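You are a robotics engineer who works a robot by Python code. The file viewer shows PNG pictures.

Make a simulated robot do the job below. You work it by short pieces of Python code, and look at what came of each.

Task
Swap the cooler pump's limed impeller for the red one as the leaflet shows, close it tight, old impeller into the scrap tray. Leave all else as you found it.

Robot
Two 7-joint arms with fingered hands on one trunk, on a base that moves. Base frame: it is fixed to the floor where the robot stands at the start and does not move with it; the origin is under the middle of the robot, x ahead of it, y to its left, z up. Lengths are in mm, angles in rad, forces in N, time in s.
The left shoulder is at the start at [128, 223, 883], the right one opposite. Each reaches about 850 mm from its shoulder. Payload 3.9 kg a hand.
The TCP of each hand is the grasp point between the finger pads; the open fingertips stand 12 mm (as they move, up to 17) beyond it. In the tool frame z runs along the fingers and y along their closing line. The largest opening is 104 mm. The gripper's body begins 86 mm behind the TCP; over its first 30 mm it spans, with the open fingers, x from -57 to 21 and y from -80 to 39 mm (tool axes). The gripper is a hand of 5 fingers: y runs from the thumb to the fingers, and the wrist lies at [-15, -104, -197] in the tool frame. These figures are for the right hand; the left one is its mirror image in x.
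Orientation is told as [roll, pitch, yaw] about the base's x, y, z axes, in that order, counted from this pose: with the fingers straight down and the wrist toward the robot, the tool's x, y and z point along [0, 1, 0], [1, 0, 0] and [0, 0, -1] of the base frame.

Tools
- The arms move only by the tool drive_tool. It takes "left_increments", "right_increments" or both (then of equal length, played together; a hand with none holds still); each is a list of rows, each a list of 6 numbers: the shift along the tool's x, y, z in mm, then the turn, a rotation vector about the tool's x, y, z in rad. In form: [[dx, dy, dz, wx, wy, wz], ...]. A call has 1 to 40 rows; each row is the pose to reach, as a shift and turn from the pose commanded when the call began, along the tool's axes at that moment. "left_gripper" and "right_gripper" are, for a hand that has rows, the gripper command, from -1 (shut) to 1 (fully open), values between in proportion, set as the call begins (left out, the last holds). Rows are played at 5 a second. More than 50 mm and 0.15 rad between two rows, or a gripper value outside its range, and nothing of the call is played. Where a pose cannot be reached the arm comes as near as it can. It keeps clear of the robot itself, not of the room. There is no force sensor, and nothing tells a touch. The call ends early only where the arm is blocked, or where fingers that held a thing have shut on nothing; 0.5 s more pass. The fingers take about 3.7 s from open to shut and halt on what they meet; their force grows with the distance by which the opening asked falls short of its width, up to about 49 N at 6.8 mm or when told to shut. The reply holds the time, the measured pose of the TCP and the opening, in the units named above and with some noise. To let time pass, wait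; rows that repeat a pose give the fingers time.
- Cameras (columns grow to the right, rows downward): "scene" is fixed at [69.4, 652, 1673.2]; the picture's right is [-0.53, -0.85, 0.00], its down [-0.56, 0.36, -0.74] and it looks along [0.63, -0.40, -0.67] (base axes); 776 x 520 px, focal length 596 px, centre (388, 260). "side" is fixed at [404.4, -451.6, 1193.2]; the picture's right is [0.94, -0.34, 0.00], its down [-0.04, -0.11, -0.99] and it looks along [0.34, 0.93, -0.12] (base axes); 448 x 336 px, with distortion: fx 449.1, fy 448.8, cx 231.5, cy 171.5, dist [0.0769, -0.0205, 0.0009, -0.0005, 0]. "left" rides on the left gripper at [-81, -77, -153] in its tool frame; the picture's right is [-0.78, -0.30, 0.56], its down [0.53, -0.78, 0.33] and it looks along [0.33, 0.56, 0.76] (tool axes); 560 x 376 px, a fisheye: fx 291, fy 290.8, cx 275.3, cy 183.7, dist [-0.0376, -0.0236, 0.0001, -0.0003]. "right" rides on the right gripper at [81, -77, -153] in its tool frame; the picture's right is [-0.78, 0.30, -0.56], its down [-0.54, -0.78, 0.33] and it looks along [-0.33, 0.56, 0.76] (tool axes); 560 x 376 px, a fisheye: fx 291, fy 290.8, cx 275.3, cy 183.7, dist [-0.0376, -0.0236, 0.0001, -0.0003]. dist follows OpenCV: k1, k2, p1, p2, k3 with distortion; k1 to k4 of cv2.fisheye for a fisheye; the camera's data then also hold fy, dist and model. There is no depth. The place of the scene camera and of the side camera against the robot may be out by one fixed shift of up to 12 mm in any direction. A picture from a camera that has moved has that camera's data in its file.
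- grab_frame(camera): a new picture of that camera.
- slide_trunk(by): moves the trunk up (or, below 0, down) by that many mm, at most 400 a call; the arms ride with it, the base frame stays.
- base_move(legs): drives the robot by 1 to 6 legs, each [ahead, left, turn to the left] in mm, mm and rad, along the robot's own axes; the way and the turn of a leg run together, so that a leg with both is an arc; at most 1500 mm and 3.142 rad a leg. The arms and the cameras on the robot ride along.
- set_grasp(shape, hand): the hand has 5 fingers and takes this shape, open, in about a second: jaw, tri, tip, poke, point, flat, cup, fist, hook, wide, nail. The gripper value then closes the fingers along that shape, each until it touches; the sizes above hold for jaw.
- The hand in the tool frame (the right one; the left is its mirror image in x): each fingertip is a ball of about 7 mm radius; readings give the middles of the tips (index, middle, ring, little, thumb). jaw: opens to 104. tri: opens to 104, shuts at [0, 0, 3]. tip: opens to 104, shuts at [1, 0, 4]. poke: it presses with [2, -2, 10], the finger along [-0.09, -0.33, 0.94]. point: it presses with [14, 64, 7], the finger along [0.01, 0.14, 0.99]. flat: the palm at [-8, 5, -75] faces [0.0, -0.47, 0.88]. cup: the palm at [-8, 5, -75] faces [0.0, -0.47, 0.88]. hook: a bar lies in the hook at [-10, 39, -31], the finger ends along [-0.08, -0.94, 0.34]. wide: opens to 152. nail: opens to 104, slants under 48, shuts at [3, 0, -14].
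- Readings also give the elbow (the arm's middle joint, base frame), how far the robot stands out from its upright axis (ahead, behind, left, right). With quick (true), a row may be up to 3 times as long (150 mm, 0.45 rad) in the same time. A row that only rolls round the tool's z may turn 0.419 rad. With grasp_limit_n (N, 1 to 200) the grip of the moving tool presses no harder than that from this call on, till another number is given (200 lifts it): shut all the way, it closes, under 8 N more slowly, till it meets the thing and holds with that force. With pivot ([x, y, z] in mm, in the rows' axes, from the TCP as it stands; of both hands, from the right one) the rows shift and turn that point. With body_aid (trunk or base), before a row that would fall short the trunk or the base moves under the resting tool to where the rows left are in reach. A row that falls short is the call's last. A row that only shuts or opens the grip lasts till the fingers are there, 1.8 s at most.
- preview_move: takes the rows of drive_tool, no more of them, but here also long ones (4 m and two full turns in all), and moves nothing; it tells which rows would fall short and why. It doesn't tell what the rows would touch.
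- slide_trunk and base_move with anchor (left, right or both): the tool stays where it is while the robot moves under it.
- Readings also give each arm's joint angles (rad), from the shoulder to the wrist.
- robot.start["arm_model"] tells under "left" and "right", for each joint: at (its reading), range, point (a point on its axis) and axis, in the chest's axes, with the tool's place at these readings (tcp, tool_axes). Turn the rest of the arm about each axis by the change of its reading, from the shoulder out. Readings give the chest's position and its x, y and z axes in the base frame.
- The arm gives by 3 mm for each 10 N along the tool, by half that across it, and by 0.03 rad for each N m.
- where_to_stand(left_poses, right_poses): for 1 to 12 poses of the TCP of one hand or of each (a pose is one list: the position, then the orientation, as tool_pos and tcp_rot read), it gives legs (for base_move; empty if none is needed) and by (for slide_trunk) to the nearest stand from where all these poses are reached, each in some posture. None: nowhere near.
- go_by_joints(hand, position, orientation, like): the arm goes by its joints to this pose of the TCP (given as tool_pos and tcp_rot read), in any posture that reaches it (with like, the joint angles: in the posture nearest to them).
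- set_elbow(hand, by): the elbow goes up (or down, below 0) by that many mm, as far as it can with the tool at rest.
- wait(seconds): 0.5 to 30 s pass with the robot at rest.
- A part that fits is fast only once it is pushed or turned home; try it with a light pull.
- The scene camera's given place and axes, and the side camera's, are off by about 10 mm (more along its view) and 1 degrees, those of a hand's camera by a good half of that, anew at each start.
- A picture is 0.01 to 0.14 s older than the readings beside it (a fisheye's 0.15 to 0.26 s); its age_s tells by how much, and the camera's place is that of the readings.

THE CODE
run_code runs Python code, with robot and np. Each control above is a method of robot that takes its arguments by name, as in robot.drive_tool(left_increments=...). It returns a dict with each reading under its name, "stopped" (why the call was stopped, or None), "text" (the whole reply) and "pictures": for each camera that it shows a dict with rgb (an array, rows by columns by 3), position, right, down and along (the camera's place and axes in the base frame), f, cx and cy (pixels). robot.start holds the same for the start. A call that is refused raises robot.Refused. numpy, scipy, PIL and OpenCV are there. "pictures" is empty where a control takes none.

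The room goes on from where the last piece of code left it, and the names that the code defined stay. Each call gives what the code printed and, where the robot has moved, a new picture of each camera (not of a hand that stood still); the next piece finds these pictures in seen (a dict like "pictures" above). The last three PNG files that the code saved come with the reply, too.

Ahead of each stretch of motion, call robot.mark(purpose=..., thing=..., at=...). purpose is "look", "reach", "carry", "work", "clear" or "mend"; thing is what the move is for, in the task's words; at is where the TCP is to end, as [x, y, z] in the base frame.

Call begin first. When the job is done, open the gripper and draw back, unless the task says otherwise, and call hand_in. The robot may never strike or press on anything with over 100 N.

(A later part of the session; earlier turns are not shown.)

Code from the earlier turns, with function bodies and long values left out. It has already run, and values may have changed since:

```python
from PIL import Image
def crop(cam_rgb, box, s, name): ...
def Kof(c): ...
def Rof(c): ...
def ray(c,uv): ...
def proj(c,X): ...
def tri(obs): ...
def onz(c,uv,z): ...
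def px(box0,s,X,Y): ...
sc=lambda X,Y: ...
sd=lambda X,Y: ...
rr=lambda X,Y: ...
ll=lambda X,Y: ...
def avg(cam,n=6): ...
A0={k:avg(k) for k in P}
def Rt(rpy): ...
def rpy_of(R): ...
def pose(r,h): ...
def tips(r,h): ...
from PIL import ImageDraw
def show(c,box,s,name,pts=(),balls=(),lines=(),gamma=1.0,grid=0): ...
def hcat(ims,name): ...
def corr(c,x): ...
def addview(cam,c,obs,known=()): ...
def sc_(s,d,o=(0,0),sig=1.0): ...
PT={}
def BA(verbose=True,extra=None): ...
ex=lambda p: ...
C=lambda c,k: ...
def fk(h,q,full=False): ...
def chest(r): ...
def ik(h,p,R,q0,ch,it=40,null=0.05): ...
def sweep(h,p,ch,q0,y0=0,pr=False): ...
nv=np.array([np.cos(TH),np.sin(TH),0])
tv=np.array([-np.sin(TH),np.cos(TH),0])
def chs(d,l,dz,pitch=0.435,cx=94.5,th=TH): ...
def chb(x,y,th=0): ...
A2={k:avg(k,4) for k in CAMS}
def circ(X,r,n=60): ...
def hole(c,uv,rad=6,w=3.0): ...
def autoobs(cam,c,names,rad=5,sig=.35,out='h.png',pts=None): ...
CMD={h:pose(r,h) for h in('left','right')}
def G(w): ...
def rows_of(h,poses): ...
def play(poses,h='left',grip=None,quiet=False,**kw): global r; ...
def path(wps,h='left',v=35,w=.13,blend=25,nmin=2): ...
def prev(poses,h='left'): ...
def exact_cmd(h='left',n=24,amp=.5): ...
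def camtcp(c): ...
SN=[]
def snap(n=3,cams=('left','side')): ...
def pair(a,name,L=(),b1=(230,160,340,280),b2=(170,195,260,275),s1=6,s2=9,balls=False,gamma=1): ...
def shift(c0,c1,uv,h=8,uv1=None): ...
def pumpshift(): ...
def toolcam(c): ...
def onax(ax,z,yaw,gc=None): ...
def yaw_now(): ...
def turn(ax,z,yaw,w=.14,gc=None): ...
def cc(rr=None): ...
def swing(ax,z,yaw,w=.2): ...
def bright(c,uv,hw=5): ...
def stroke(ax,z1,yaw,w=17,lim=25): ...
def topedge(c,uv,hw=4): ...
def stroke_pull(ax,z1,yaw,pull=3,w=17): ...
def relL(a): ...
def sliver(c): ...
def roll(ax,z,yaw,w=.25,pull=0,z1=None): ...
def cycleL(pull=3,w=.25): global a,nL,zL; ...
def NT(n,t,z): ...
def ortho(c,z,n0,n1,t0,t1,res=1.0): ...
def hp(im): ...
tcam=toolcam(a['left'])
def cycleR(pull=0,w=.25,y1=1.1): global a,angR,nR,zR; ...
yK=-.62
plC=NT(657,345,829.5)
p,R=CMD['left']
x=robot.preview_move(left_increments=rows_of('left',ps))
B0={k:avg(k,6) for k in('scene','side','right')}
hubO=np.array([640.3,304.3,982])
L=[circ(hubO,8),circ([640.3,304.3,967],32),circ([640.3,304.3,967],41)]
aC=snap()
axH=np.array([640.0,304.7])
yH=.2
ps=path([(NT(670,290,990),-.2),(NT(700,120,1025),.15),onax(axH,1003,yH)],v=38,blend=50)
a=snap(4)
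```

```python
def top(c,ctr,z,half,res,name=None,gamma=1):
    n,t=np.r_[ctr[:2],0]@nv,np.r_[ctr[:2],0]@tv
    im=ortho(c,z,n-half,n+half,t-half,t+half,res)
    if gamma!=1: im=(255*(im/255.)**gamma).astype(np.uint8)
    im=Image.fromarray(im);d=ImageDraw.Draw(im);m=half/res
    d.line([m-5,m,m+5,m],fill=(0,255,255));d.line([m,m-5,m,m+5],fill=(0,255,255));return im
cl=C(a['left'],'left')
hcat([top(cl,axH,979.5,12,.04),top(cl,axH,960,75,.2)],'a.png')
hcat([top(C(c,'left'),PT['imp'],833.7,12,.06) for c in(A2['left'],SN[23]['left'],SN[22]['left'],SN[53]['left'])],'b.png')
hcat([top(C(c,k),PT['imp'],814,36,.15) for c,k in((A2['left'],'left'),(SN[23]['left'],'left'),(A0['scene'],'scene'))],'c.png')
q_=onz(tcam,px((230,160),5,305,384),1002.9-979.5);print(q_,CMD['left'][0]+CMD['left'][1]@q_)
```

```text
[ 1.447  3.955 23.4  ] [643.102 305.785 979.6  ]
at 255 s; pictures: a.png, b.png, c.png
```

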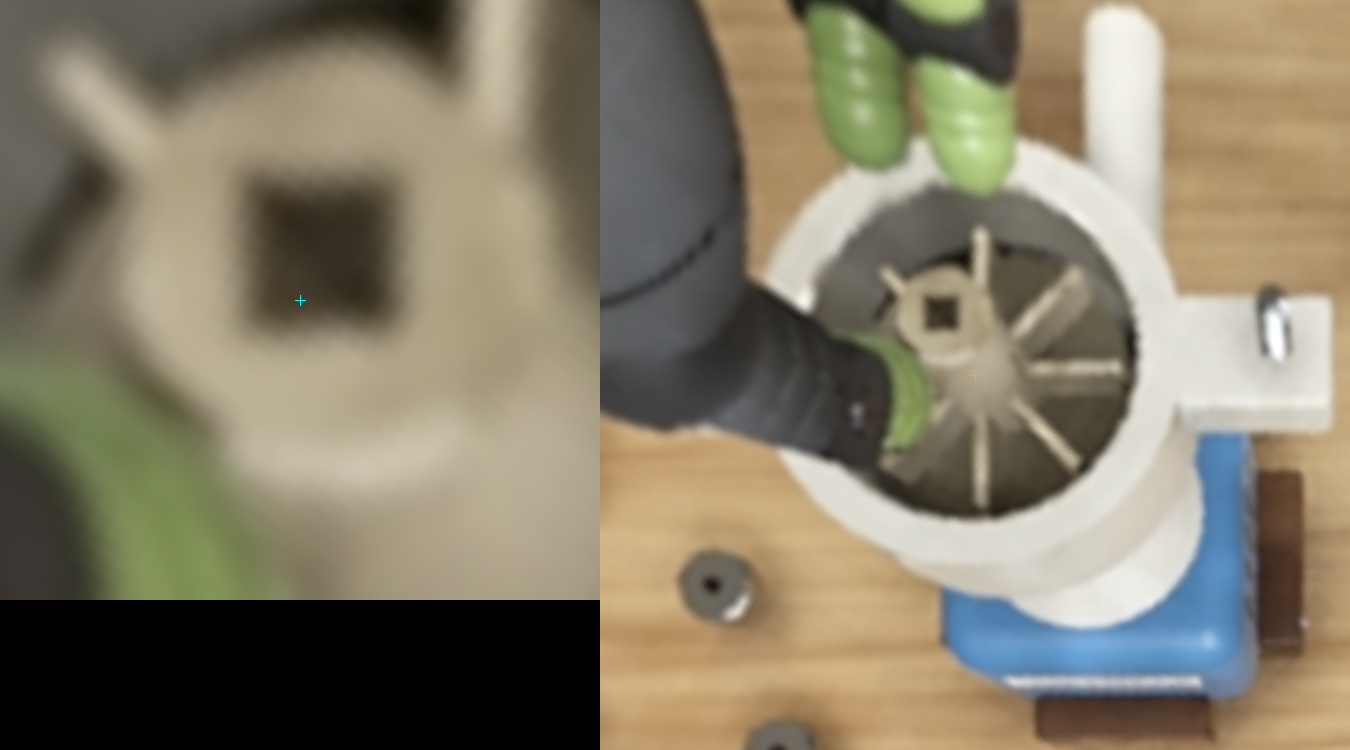

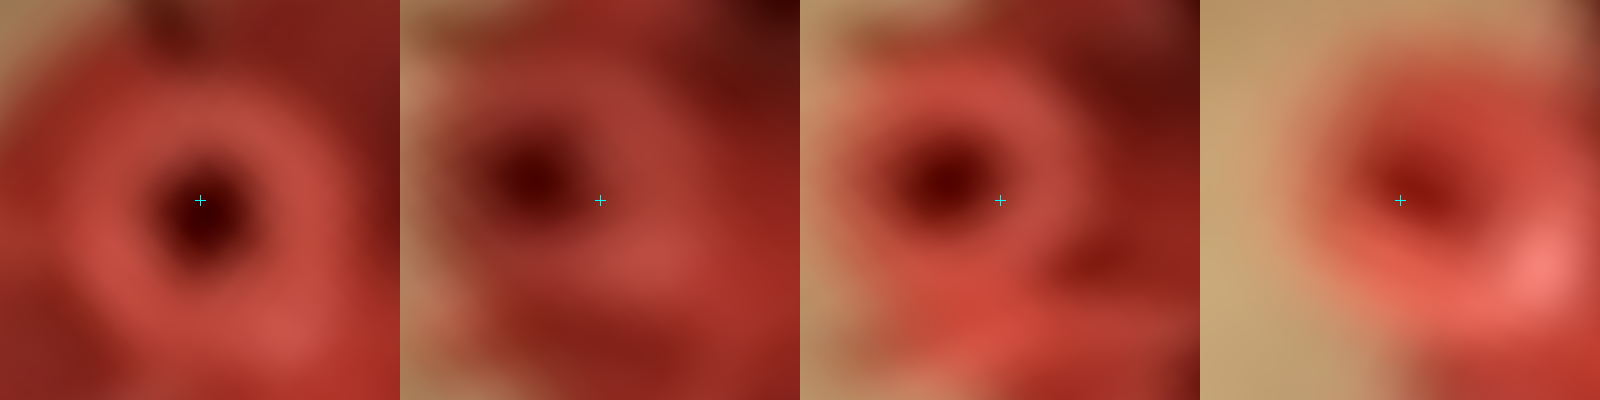

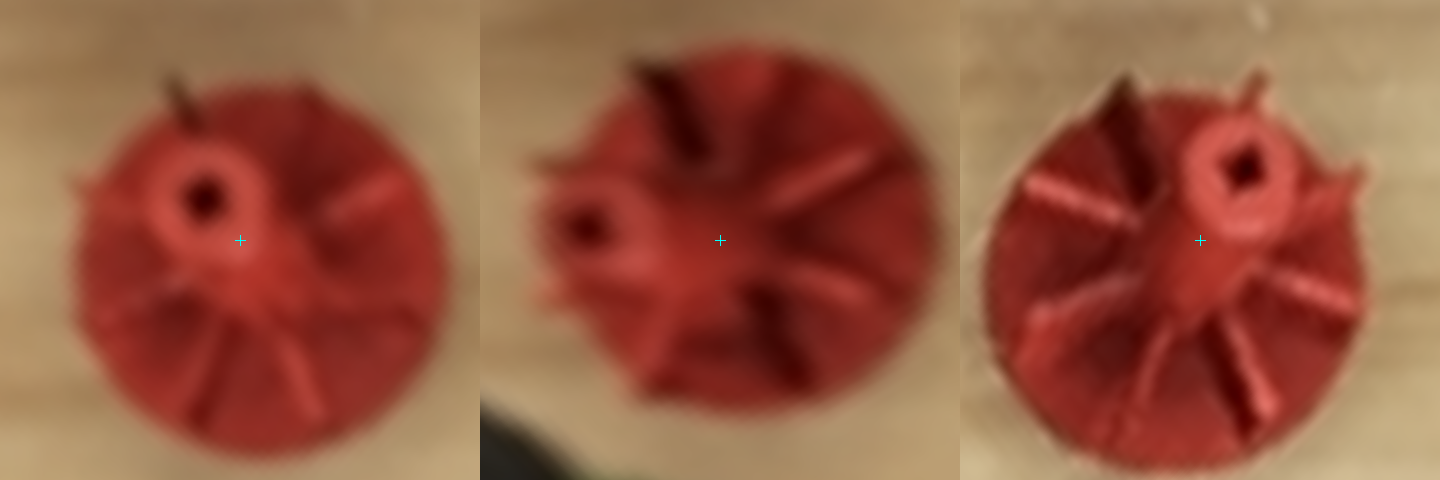

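```python
p,R=CMD['left'];gH=p+R@[.8,1.8,0];gH[2]=974.5
play(path([(gH,yH)],v=11))
a=snap(4);pair(a,'a.png',b1=(230,160,350,290),s1=6)
print(onz(tcam,hole(a['left'],proj(tcam,[0,1,-5]),6,4),-5))
play([CMD['left']],grip=G(7),grasp_limit_n=25);cc()
a=snap(4);pair(a,'b.png',b1=(230,160,350,290),s1=6)
```

```text
t 256.4 pos [640.8 304.7 974.7] rot [0.001, 0.0, 0.196] err [-0.3 -0.   0.2] [ 0.001  0.    -0.004] open 28.7 
   tips [-7.7, 20.7, 4.1] [9.0, 20.9, 4.3] [-0.1, -22.7, 2.6] q [-0.646, 1.976, 0.951, 2.227, 1.272, -1.272, 1.264]
snap 54 camtcp [639.9  304.61 974.42] minus cmd [-1.21 -0.11 -0.08] [ 3.1 -0.5 -5.8]
[ 0.332  0.608 -5.   ]
t 257.8 pos [639.3 304.1 975.9] rot [0.001, 0.0, 0.194] err [-1.8 -0.6  1.4] [ 0.001  0.    -0.006] open 13.2 
   tips [-9.2, 9.7, 2.5] [10.7, 13.8, 3.1] [0.3, -10.5, 1.8] q [-0.646, 1.974, 0.953, 2.229, 1.272, -1.274, 1.264]
   centre [2.6 2.9] rho 13.6 az [ 150.   53. -100.]
snap 55 camtcp [639.06 301.92 975.55] minus cmd [-2.06 -2.81  1.05] [ 2.5  1.6 -7.6]
at 258 s; pictures: scene, left, side, a.png, b.png
```

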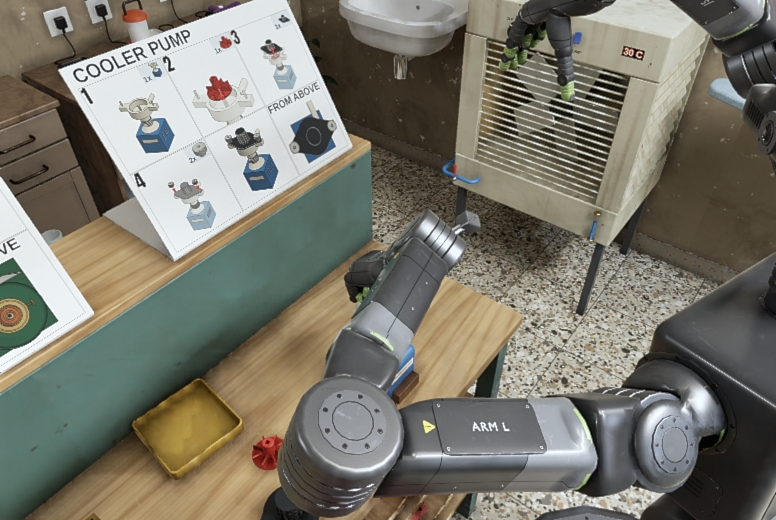

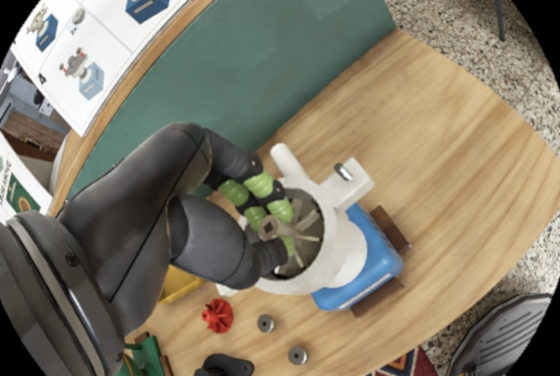

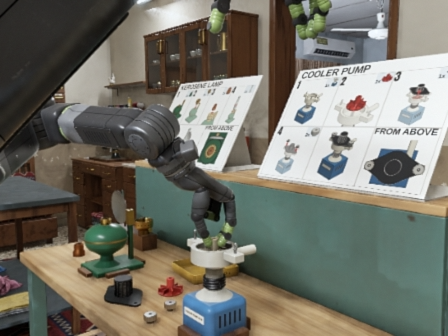

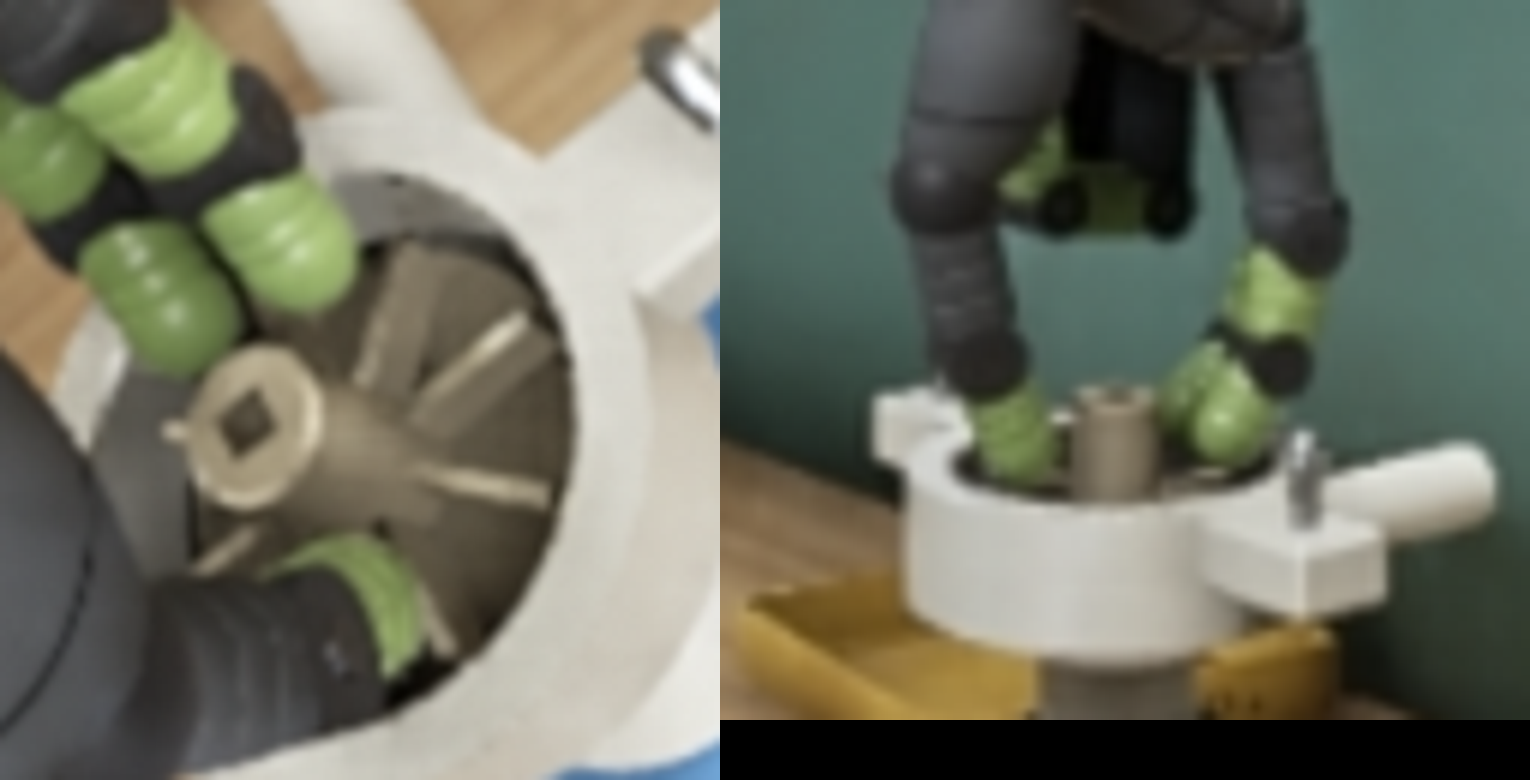

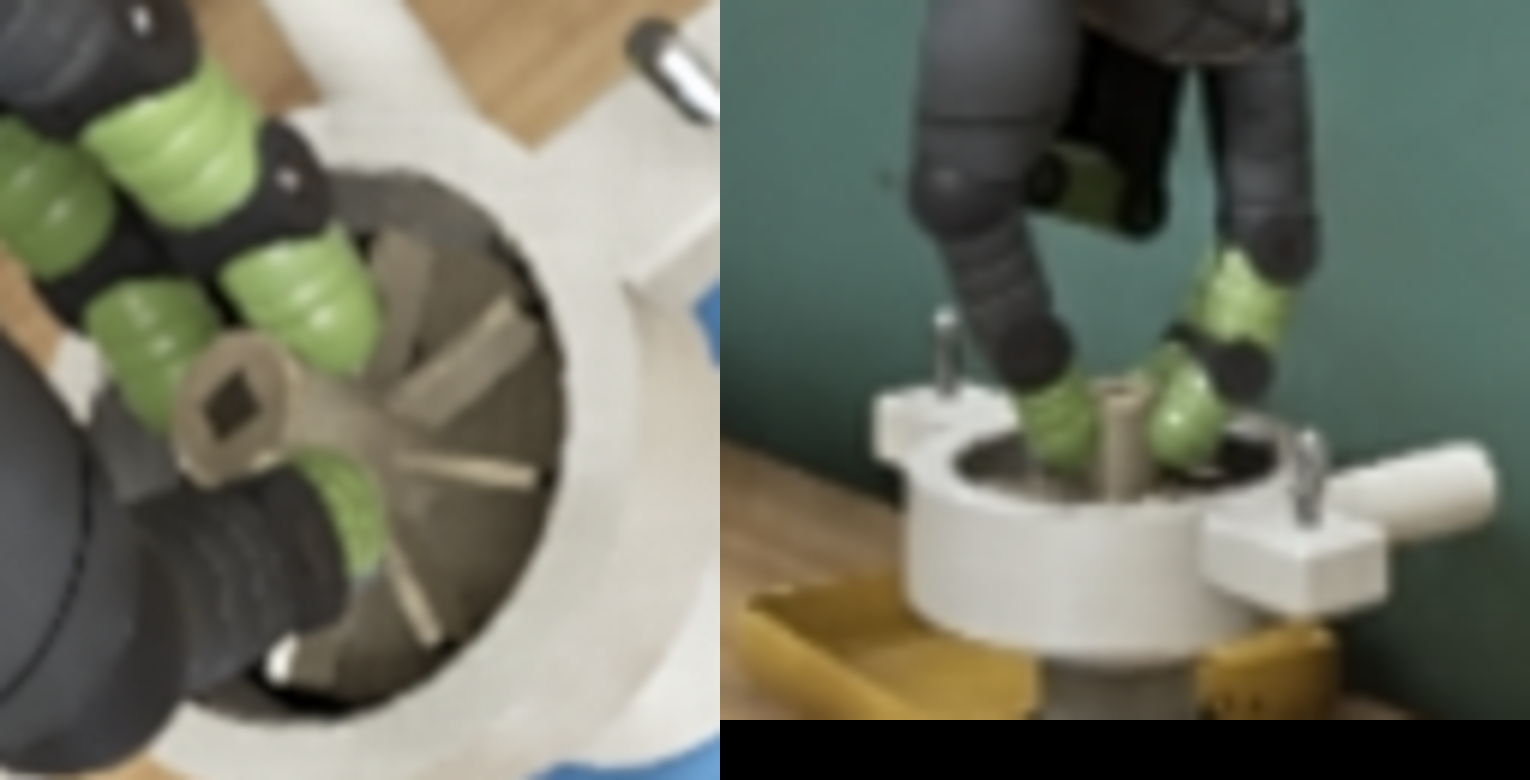

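```python
robot.mark(purpose='work',thing='limed impeller',at=[640,304,1005])
p,R=CMD['left']
play([(p+[-1.3,-1,d],R) for d in(2,5,8,12)]);cc()
a=snap(4);pair(a,'b.png',b1=(230,160,350,290),s1=6);pumpshift()
```

```text
t 259.6 pos [640.8 304.7 986.2] rot [0.003, 0.0, 0.196] err [ 1.   1.  -0.3] [ 0.003  0.001 -0.004] open 12.8 
   tips [-10.2, 10.2, 3.0] [8.4, 13.5, 3.1] [-0.8, -11.9, 1.8] q [-0.62, 1.984, 0.963, 2.218, 1.307, -1.292, 1.25]
   centre [0.9 1.9] rho 13.9 az [143.  57. -97.]
snap 56 camtcp [638.75 302.68 986.98] minus cmd [-1.06 -1.04  0.48] [ 3.   0.2 -4.3]
side nutL[-0.9  1.7  0.3] nutR[6.   6.   0.28] knob[ 6.   -0.6   0.34] earR[ 5.7  -6.    0.53] spout[-0.3   0.1   0.96] label[-0.2  0.3  1. ]
right nutL[0.9 0.1 0.6] nutR[ 5.2 -6.   0.3] knob[-3.7  -2.2   0.39] earR[ 2.2  -6.    0.31] spout[0.3 0.3 1. ] label[-2.9  -5.8   0.81]
scene nutL[-0.7  -6.    0.17] nutR[-6.   -6.   -0.01] knob[ 5.5  -4.4   0.22] earR[-6.   -6.    0.32] spout[ 5.3  -2.8   0.68] label[ 2.3  -1.6   0.93]
at 260 s; pictures: scene, left, side, b.png
```

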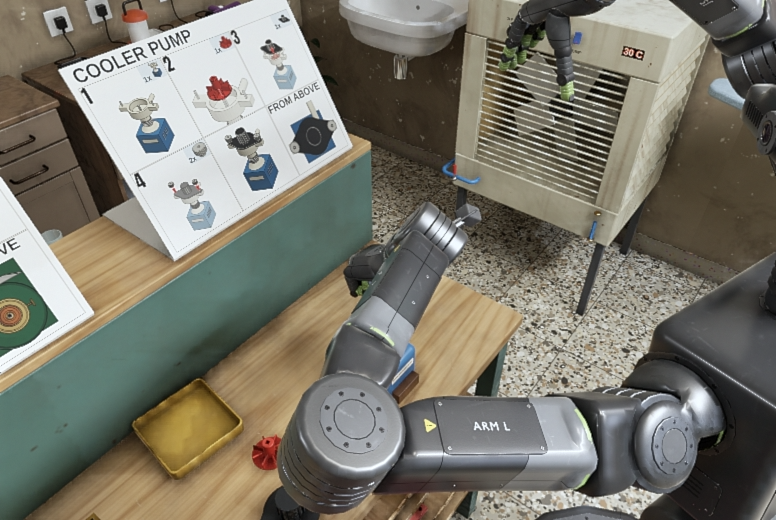

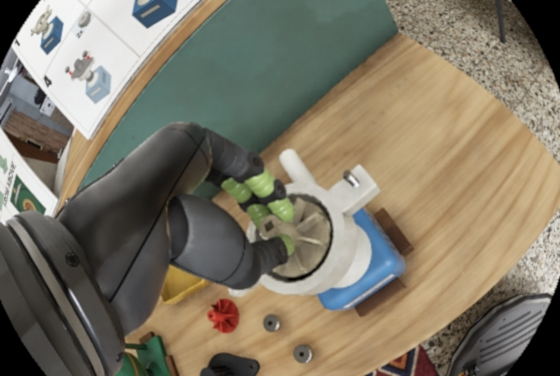

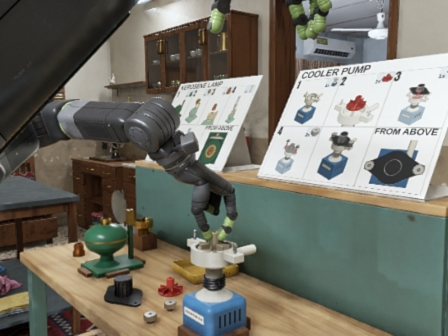

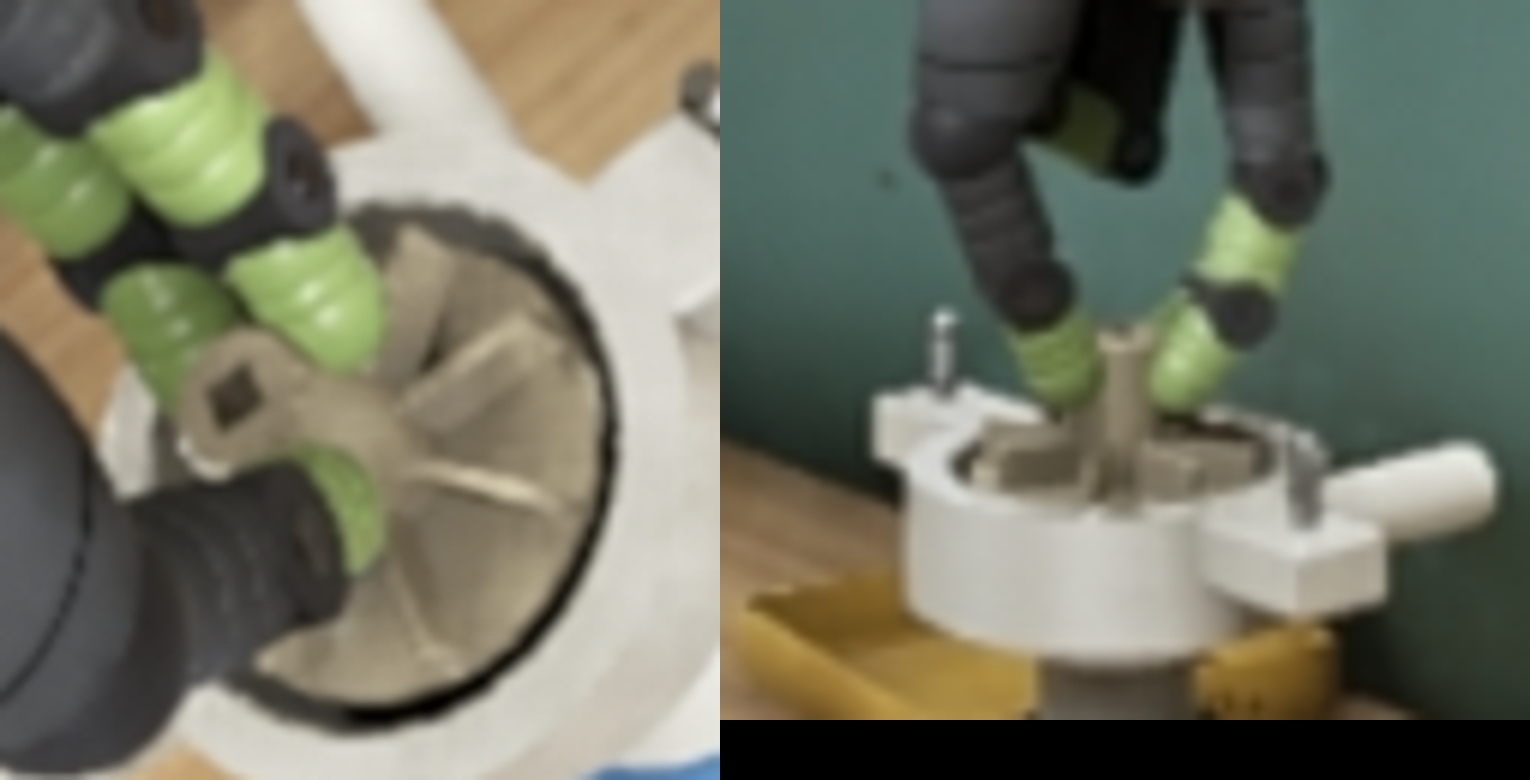

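```python
cS=C(A0['scene'],'scene')
tc=np.array([onz(cS,px((120,360),6,*u),825) for u in[(75,380),(480,110),(735,365),(320,680)]]);print(tc@nv,tc@tv)
plT=NT(878,350,830.5)
robot.mark(purpose='carry',thing='limed impeller',at=list(map(float,plT)))
p,R=CMD['left']
first=[(p+[0,0,d],R) for d in(4,11,20,31)]
keep=CMD['left'];CMD['left']=first[-1]
ps=first+path([(p+[0,0,52],yH),(NT(840,290,1000),.3),(plT+[0,0,70],.34),(plT+[0,0,9],.34)],v=36,blend=45)+[(plT+[0,0,d],Rt([0,0,.34])) for d in(4,1.5,0)]
CMD['left']=keep
print(np.array([[p@nv,p@tv,p[2]] for p,_ in ps]).round())
x=robot.preview_move(left_increments=rows_of('left',ps));print(x['text'])
if 'every row' in x['text']:
    play(ps);cc()
    a=snap();pair(a,'b.png',b1=(180,135,400,345),s1=3.5,b2=(160,230,250,300),s2=8)
```

```text
[951.186 937.408 815.509 827.856] [405.607 281.853 294.234 419.09 ]
[[ 705.   72.  990.]
 [ 705.   72.  998.]
 [ 705.   72. 1006.]
 [ 705.   72. 1018.]
 [ 705.   72. 1029.]
 [ 710.   81. 1034.]
 [ 731.  116. 1031.]
 [ 750.  145. 1026.]
 [ 768.  175. 1020.]
 [ 787.  205. 1015.]
 [ 805.  234. 1010.]
 [ 824.  264. 1004.]
 [ 839.  289.  990.]
 [ 852.  310.  967.]
 [ 863.  327.  939.]
 [ 874.  343.  906.]
 [ 878.  350.  875.]
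 [ 878.  350.  852.]
 [ 878.  350.  840.]
 [ 878.  350.  834.]
 [ 878.  350.  832.]
 [ 878.  350.  830.]]
every row is in reach
left fingertips at the last pose, as now bent (base frame): [[723.0, 617.0, 828.0], [721.0, 636.0, 828.0], [698.0, 646.0, 897.0], [692.0, 656.0, 901.0], [700.0, 619.0, 829.0]]
t 264.3 pos [712.6 623.2 833.6] rot [-0.003, -0.007, 0.334] err [ 2.2 -0.3  3.1] [-0.001 -0.008 -0.006] open 12.9 
   tips [-10.2, 10.2, 3.0] [8.1, 12.6, 1.9] [-2.8, -11.1, 1.3] q [-0.881, 1.824, 0.625, 1.325, 1.559, -0.607, 0.394]
   centre [0.2 1.9] rho 13.3 az [ 141.   54. -103.]
snap 57 camtcp [712.19 621.31 832.41] minus cmd [ 1.79 -2.17  1.91] [ 0.1 -6.4 -7.2]
at 264 s; pictures: scene, left, side, b.png
```

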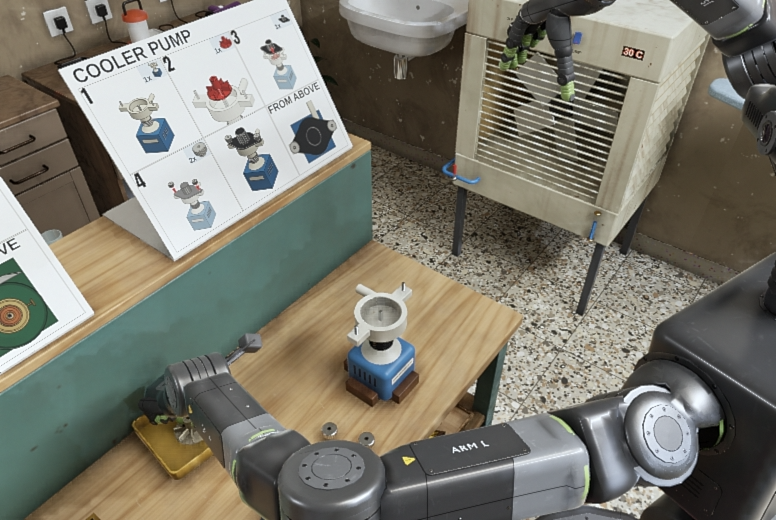

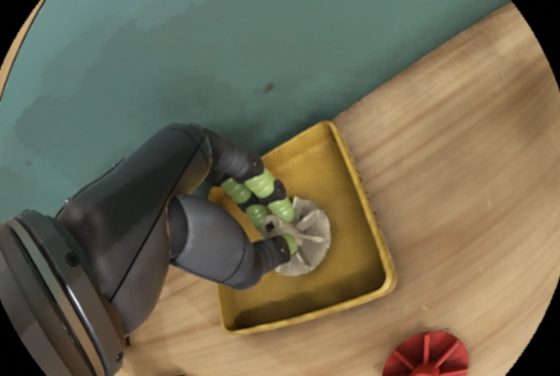

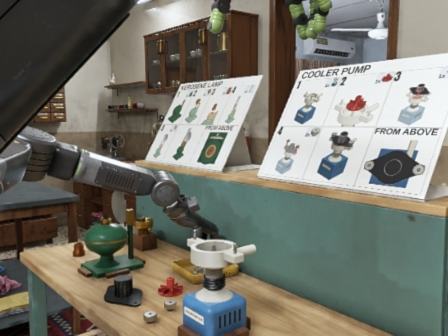

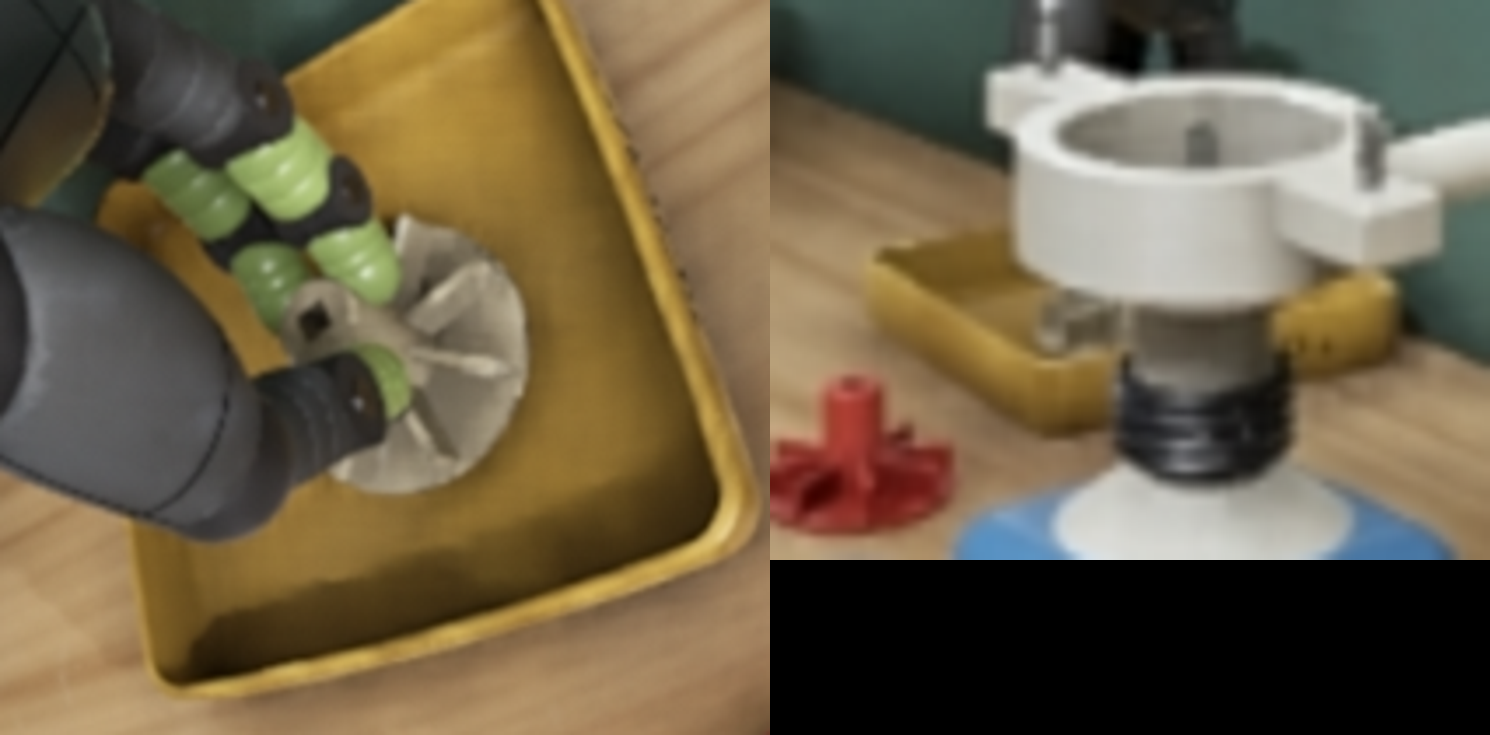

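```python
B1={k:avg(k,6) for k in('scene','side','right')}
L=[circ([640.3,304.3,967],33)]
hcat([show(C(B1['scene'],'scene'),(355,290,405,340),10,None,lines=L),show(C(B1['side'],'side'),(190,232,238,262),12,None,lines=L,pts=[[640.3,304.3,967]]),show(C(B1['right'],'right'),(32,168,82,218),10,None,lines=L)],'c.png')
robot.mark(purpose='clear',thing='limed impeller',at=list(map(float,plT+[0,0,30])))
R=CMD['left'][1]
play([CMD['left']]+[(plT+[0,0,d],R) for d in(6,18,28)],grip=G(28))
yP=.2;axI=np.array([607.3,533.5])
robot.mark(purpose='reach',thing='red impeller',at=[607,533,829])
GH=np.array([.8,1.5,0])
ps=path([(NT(815,326,875),.27),onax(axI,856,yP,GH)],v=32,blend=45)
play(ps)
a=snap(5);cl=C(a['left'],'left')
pair(a,'a.png',[circ(np.r_[axI,833.7],8.5)],b1=(230,160,360,290),s1=6,b2=(135,245,205,305),s2=11)
hcat([top(cl,axI,833.7,12,.04),top(cl,axI,814,36,.12)],'b.png')
```

```text
t 266.3 pos [712.1 622.2 858.6] rot [-0.001, 0.0, 0.336] err [ 1.7 -1.3  0.1] [-0.001 -0.    -0.004] open 26.7 
   tips [-9.0, 21.2, 3.6] [7.9, 21.1, 4.2] [0.1, -22.0, 3.9] q [-0.803, 1.803, 0.634, 1.342, 1.548, -0.693, 0.377]
t 268.3 pos [605.2 530.3 856.8] rot [0.001, -0.004, 0.203] err [-0.8 -2.1  0.8] [ 0.002 -0.004  0.003] open 26.7 
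   tips [-9.0, 21.2, 3.6] [7.9, 21.1, 4.2] [0.1, -22.0, 3.9] q [-0.611, 1.311, 0.78, 1.944, 1.133, -1.077, 0.443]
snap 58 camtcp [606.24 530.82 854.92] minus cmd [ 0.25 -1.6  -1.08] [ 3.1 -2.2  2.8]
at 268 s; pictures: scene, left, side, c.png, a.png, b.png
```

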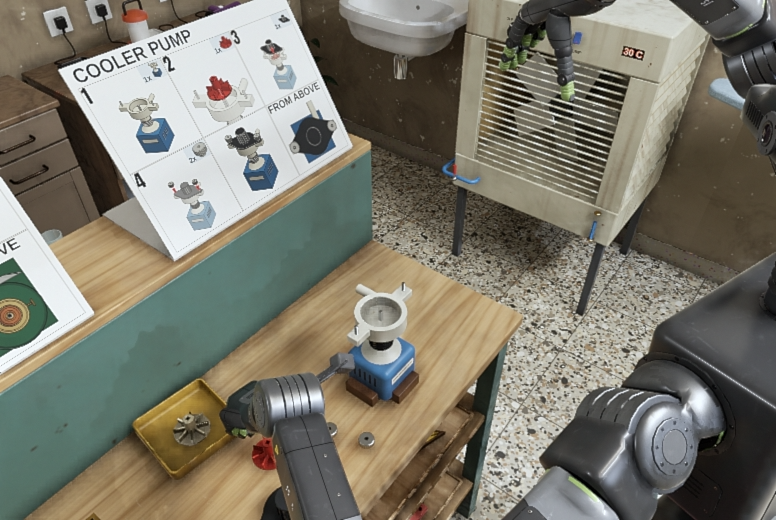

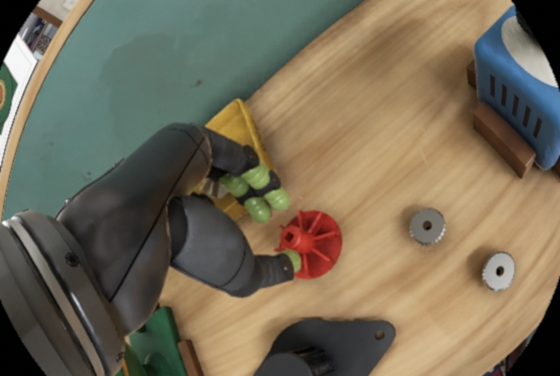

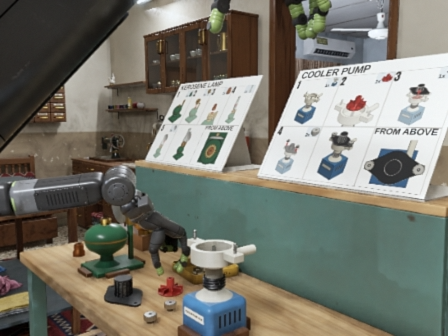

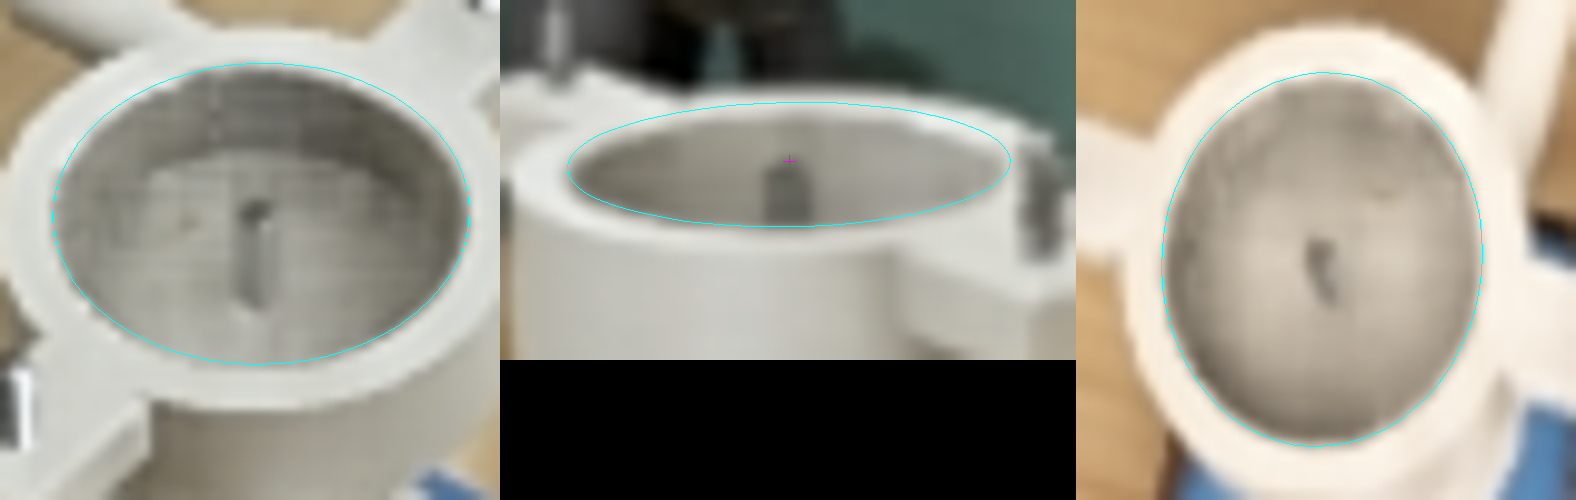

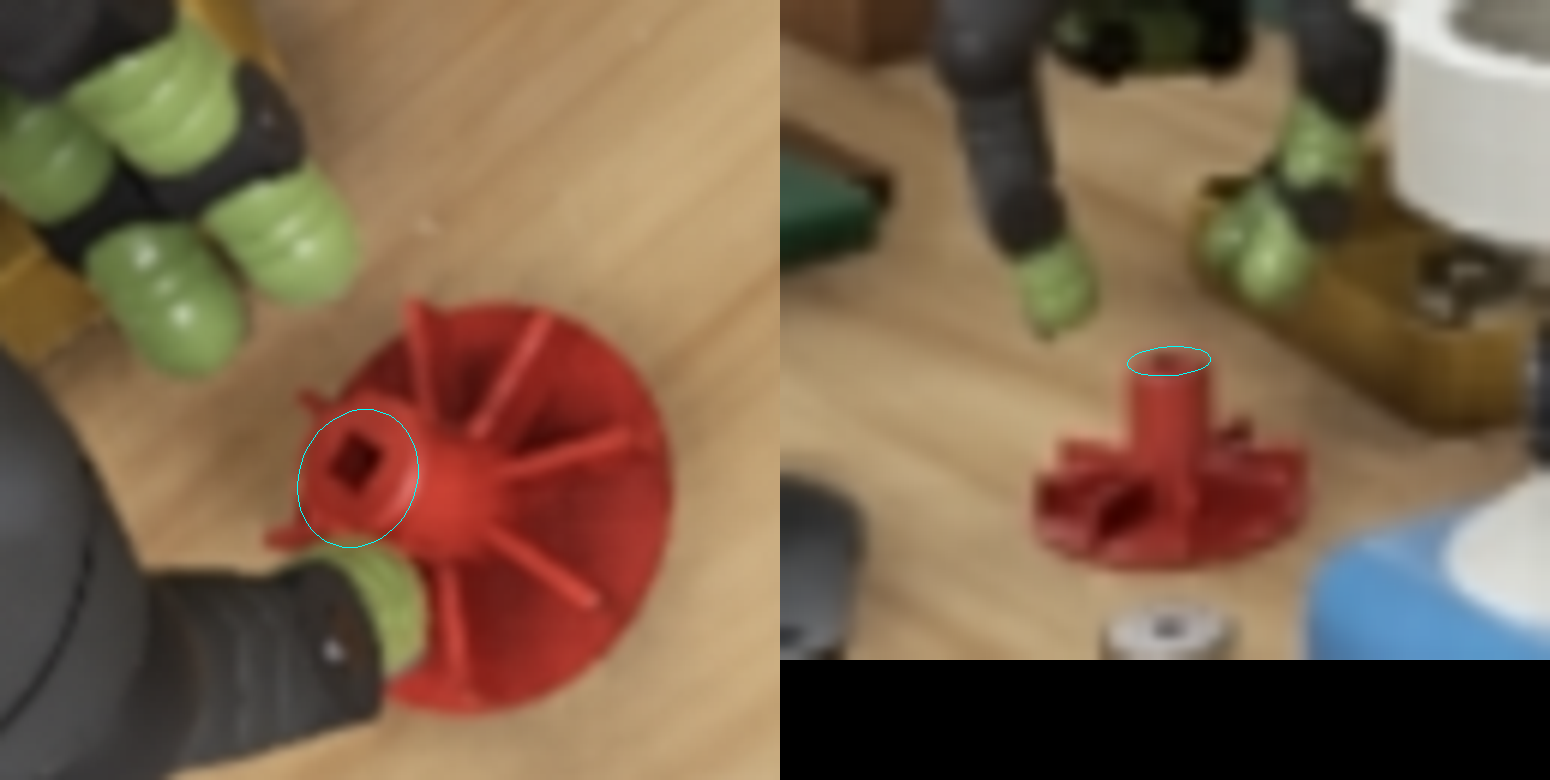

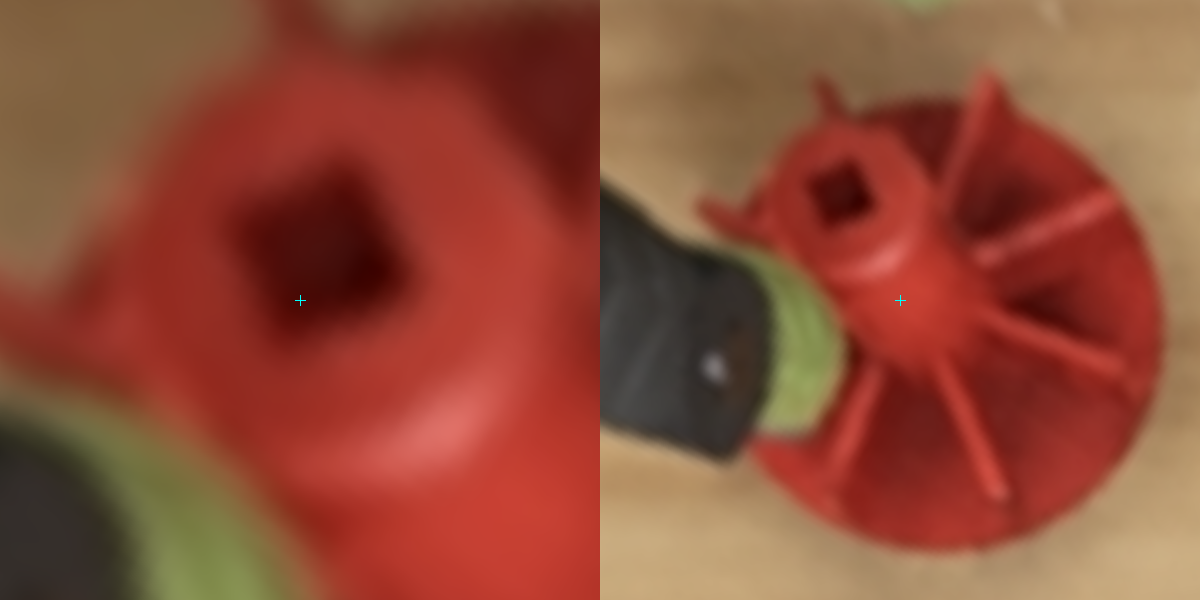

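```python
q_=onz(tcam,px((230,160),6,356,462),855.8-833.7);print(q_)
p,R=CMD['left'];gI=p+R@(np.r_[q_[:2],0]-[1.2,3.2,0]);gI[2]=828.5;print(gI)
play(path([(gI,yP)],v=11))
a=snap(4);pair(a,'a.png',b1=(230,160,350,290),s1=6,b2=(135,250,205,310),s2=11)
print(onz(tcam,hole(a['left'],proj(tcam,[0,1,-5]),6,4),-5))
```

```text
[ 2.15   3.862 22.1  ]
[606.449 533.48  828.5  ]
t 269.8 pos [604.4 534.2 829.1] rot [0.003, -0.003, 0.197] err [-2.   0.7  0.6] [ 0.004 -0.002 -0.003] open 26.7 
   tips [-9.0, 21.2, 3.6] [7.9, 21.1, 4.2] [0.1, -22.0, 3.9] q [-0.62, 1.307, 0.702, 1.92, 1.103, -0.99, 0.447]
snap 59 camtcp [605.39 533.   828.14] minus cmd [-1.06 -0.49 -0.36] [ 2.8  0.2 -3.6]
[ 0.792  2.847 -5.   ]
at 270 s; pictures: scene, left, side, a.png
```

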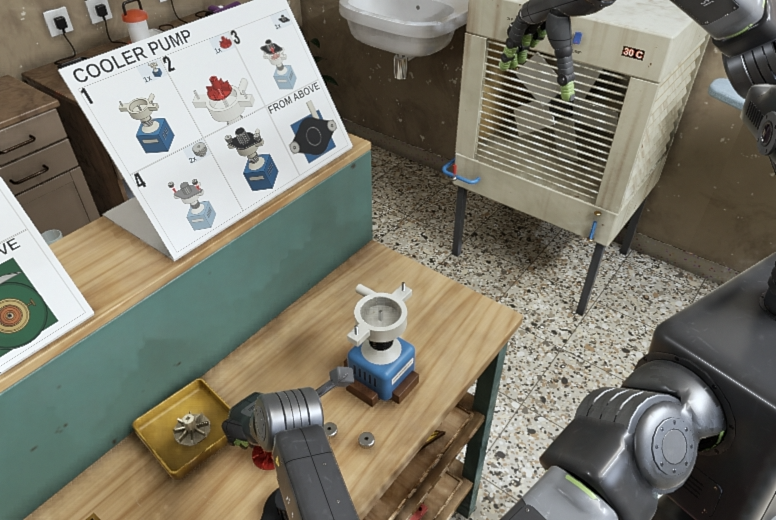

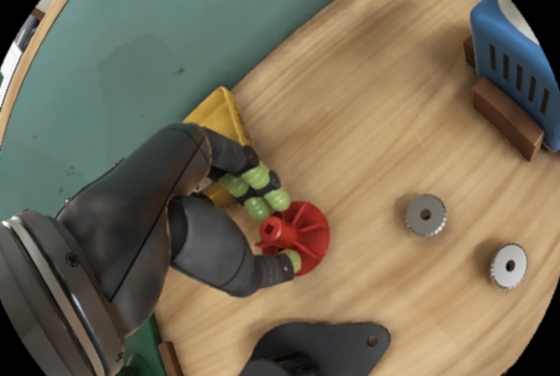

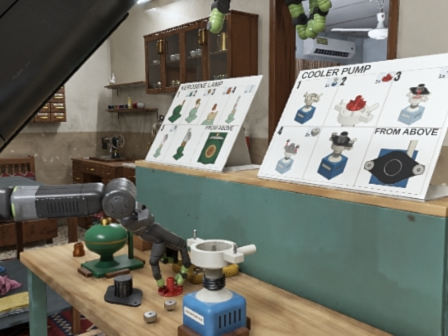

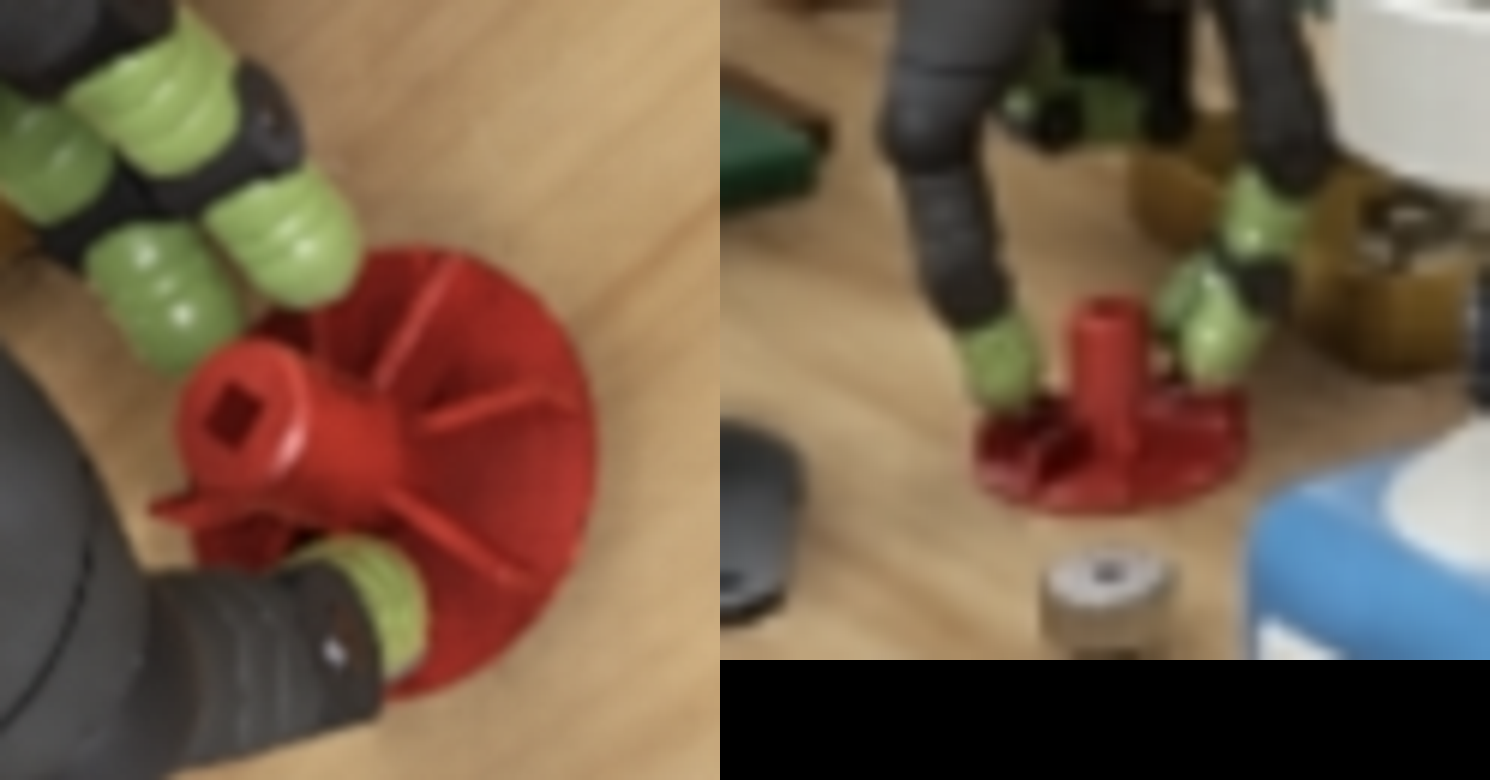

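```python
aI0=a
play([CMD['left']],grip=G(7),grasp_limit_n=18);cc()
a=snap(4);pair(a,'a.png',b1=(230,160,350,290),s1=6,b2=(135,250,205,310),s2=11)
```

```text
t 272.0 pos [606.3 533.9 828.3] rot [0.003, -0.004, 0.196] err [-0.1  0.4 -0.2] [ 0.004 -0.003 -0.004] open 11.6 
   tips [-8.3, 10.3, 2.7] [7.7, 12.1, 3.9] [-0.4, -13.1, 2.9] q [-0.62, 1.309, 0.703, 1.916, 1.107, -0.99, 0.443]
   centre [0.9 0.4] rho 13.5 az [133.  60. -96.]
snap 60 camtcp [605.92 533.65 827.89] minus cmd [-0.53  0.17 -0.61] [ 3.1 -1.7 -5.1]
at 272 s; pictures: scene, left, side, a.png
```

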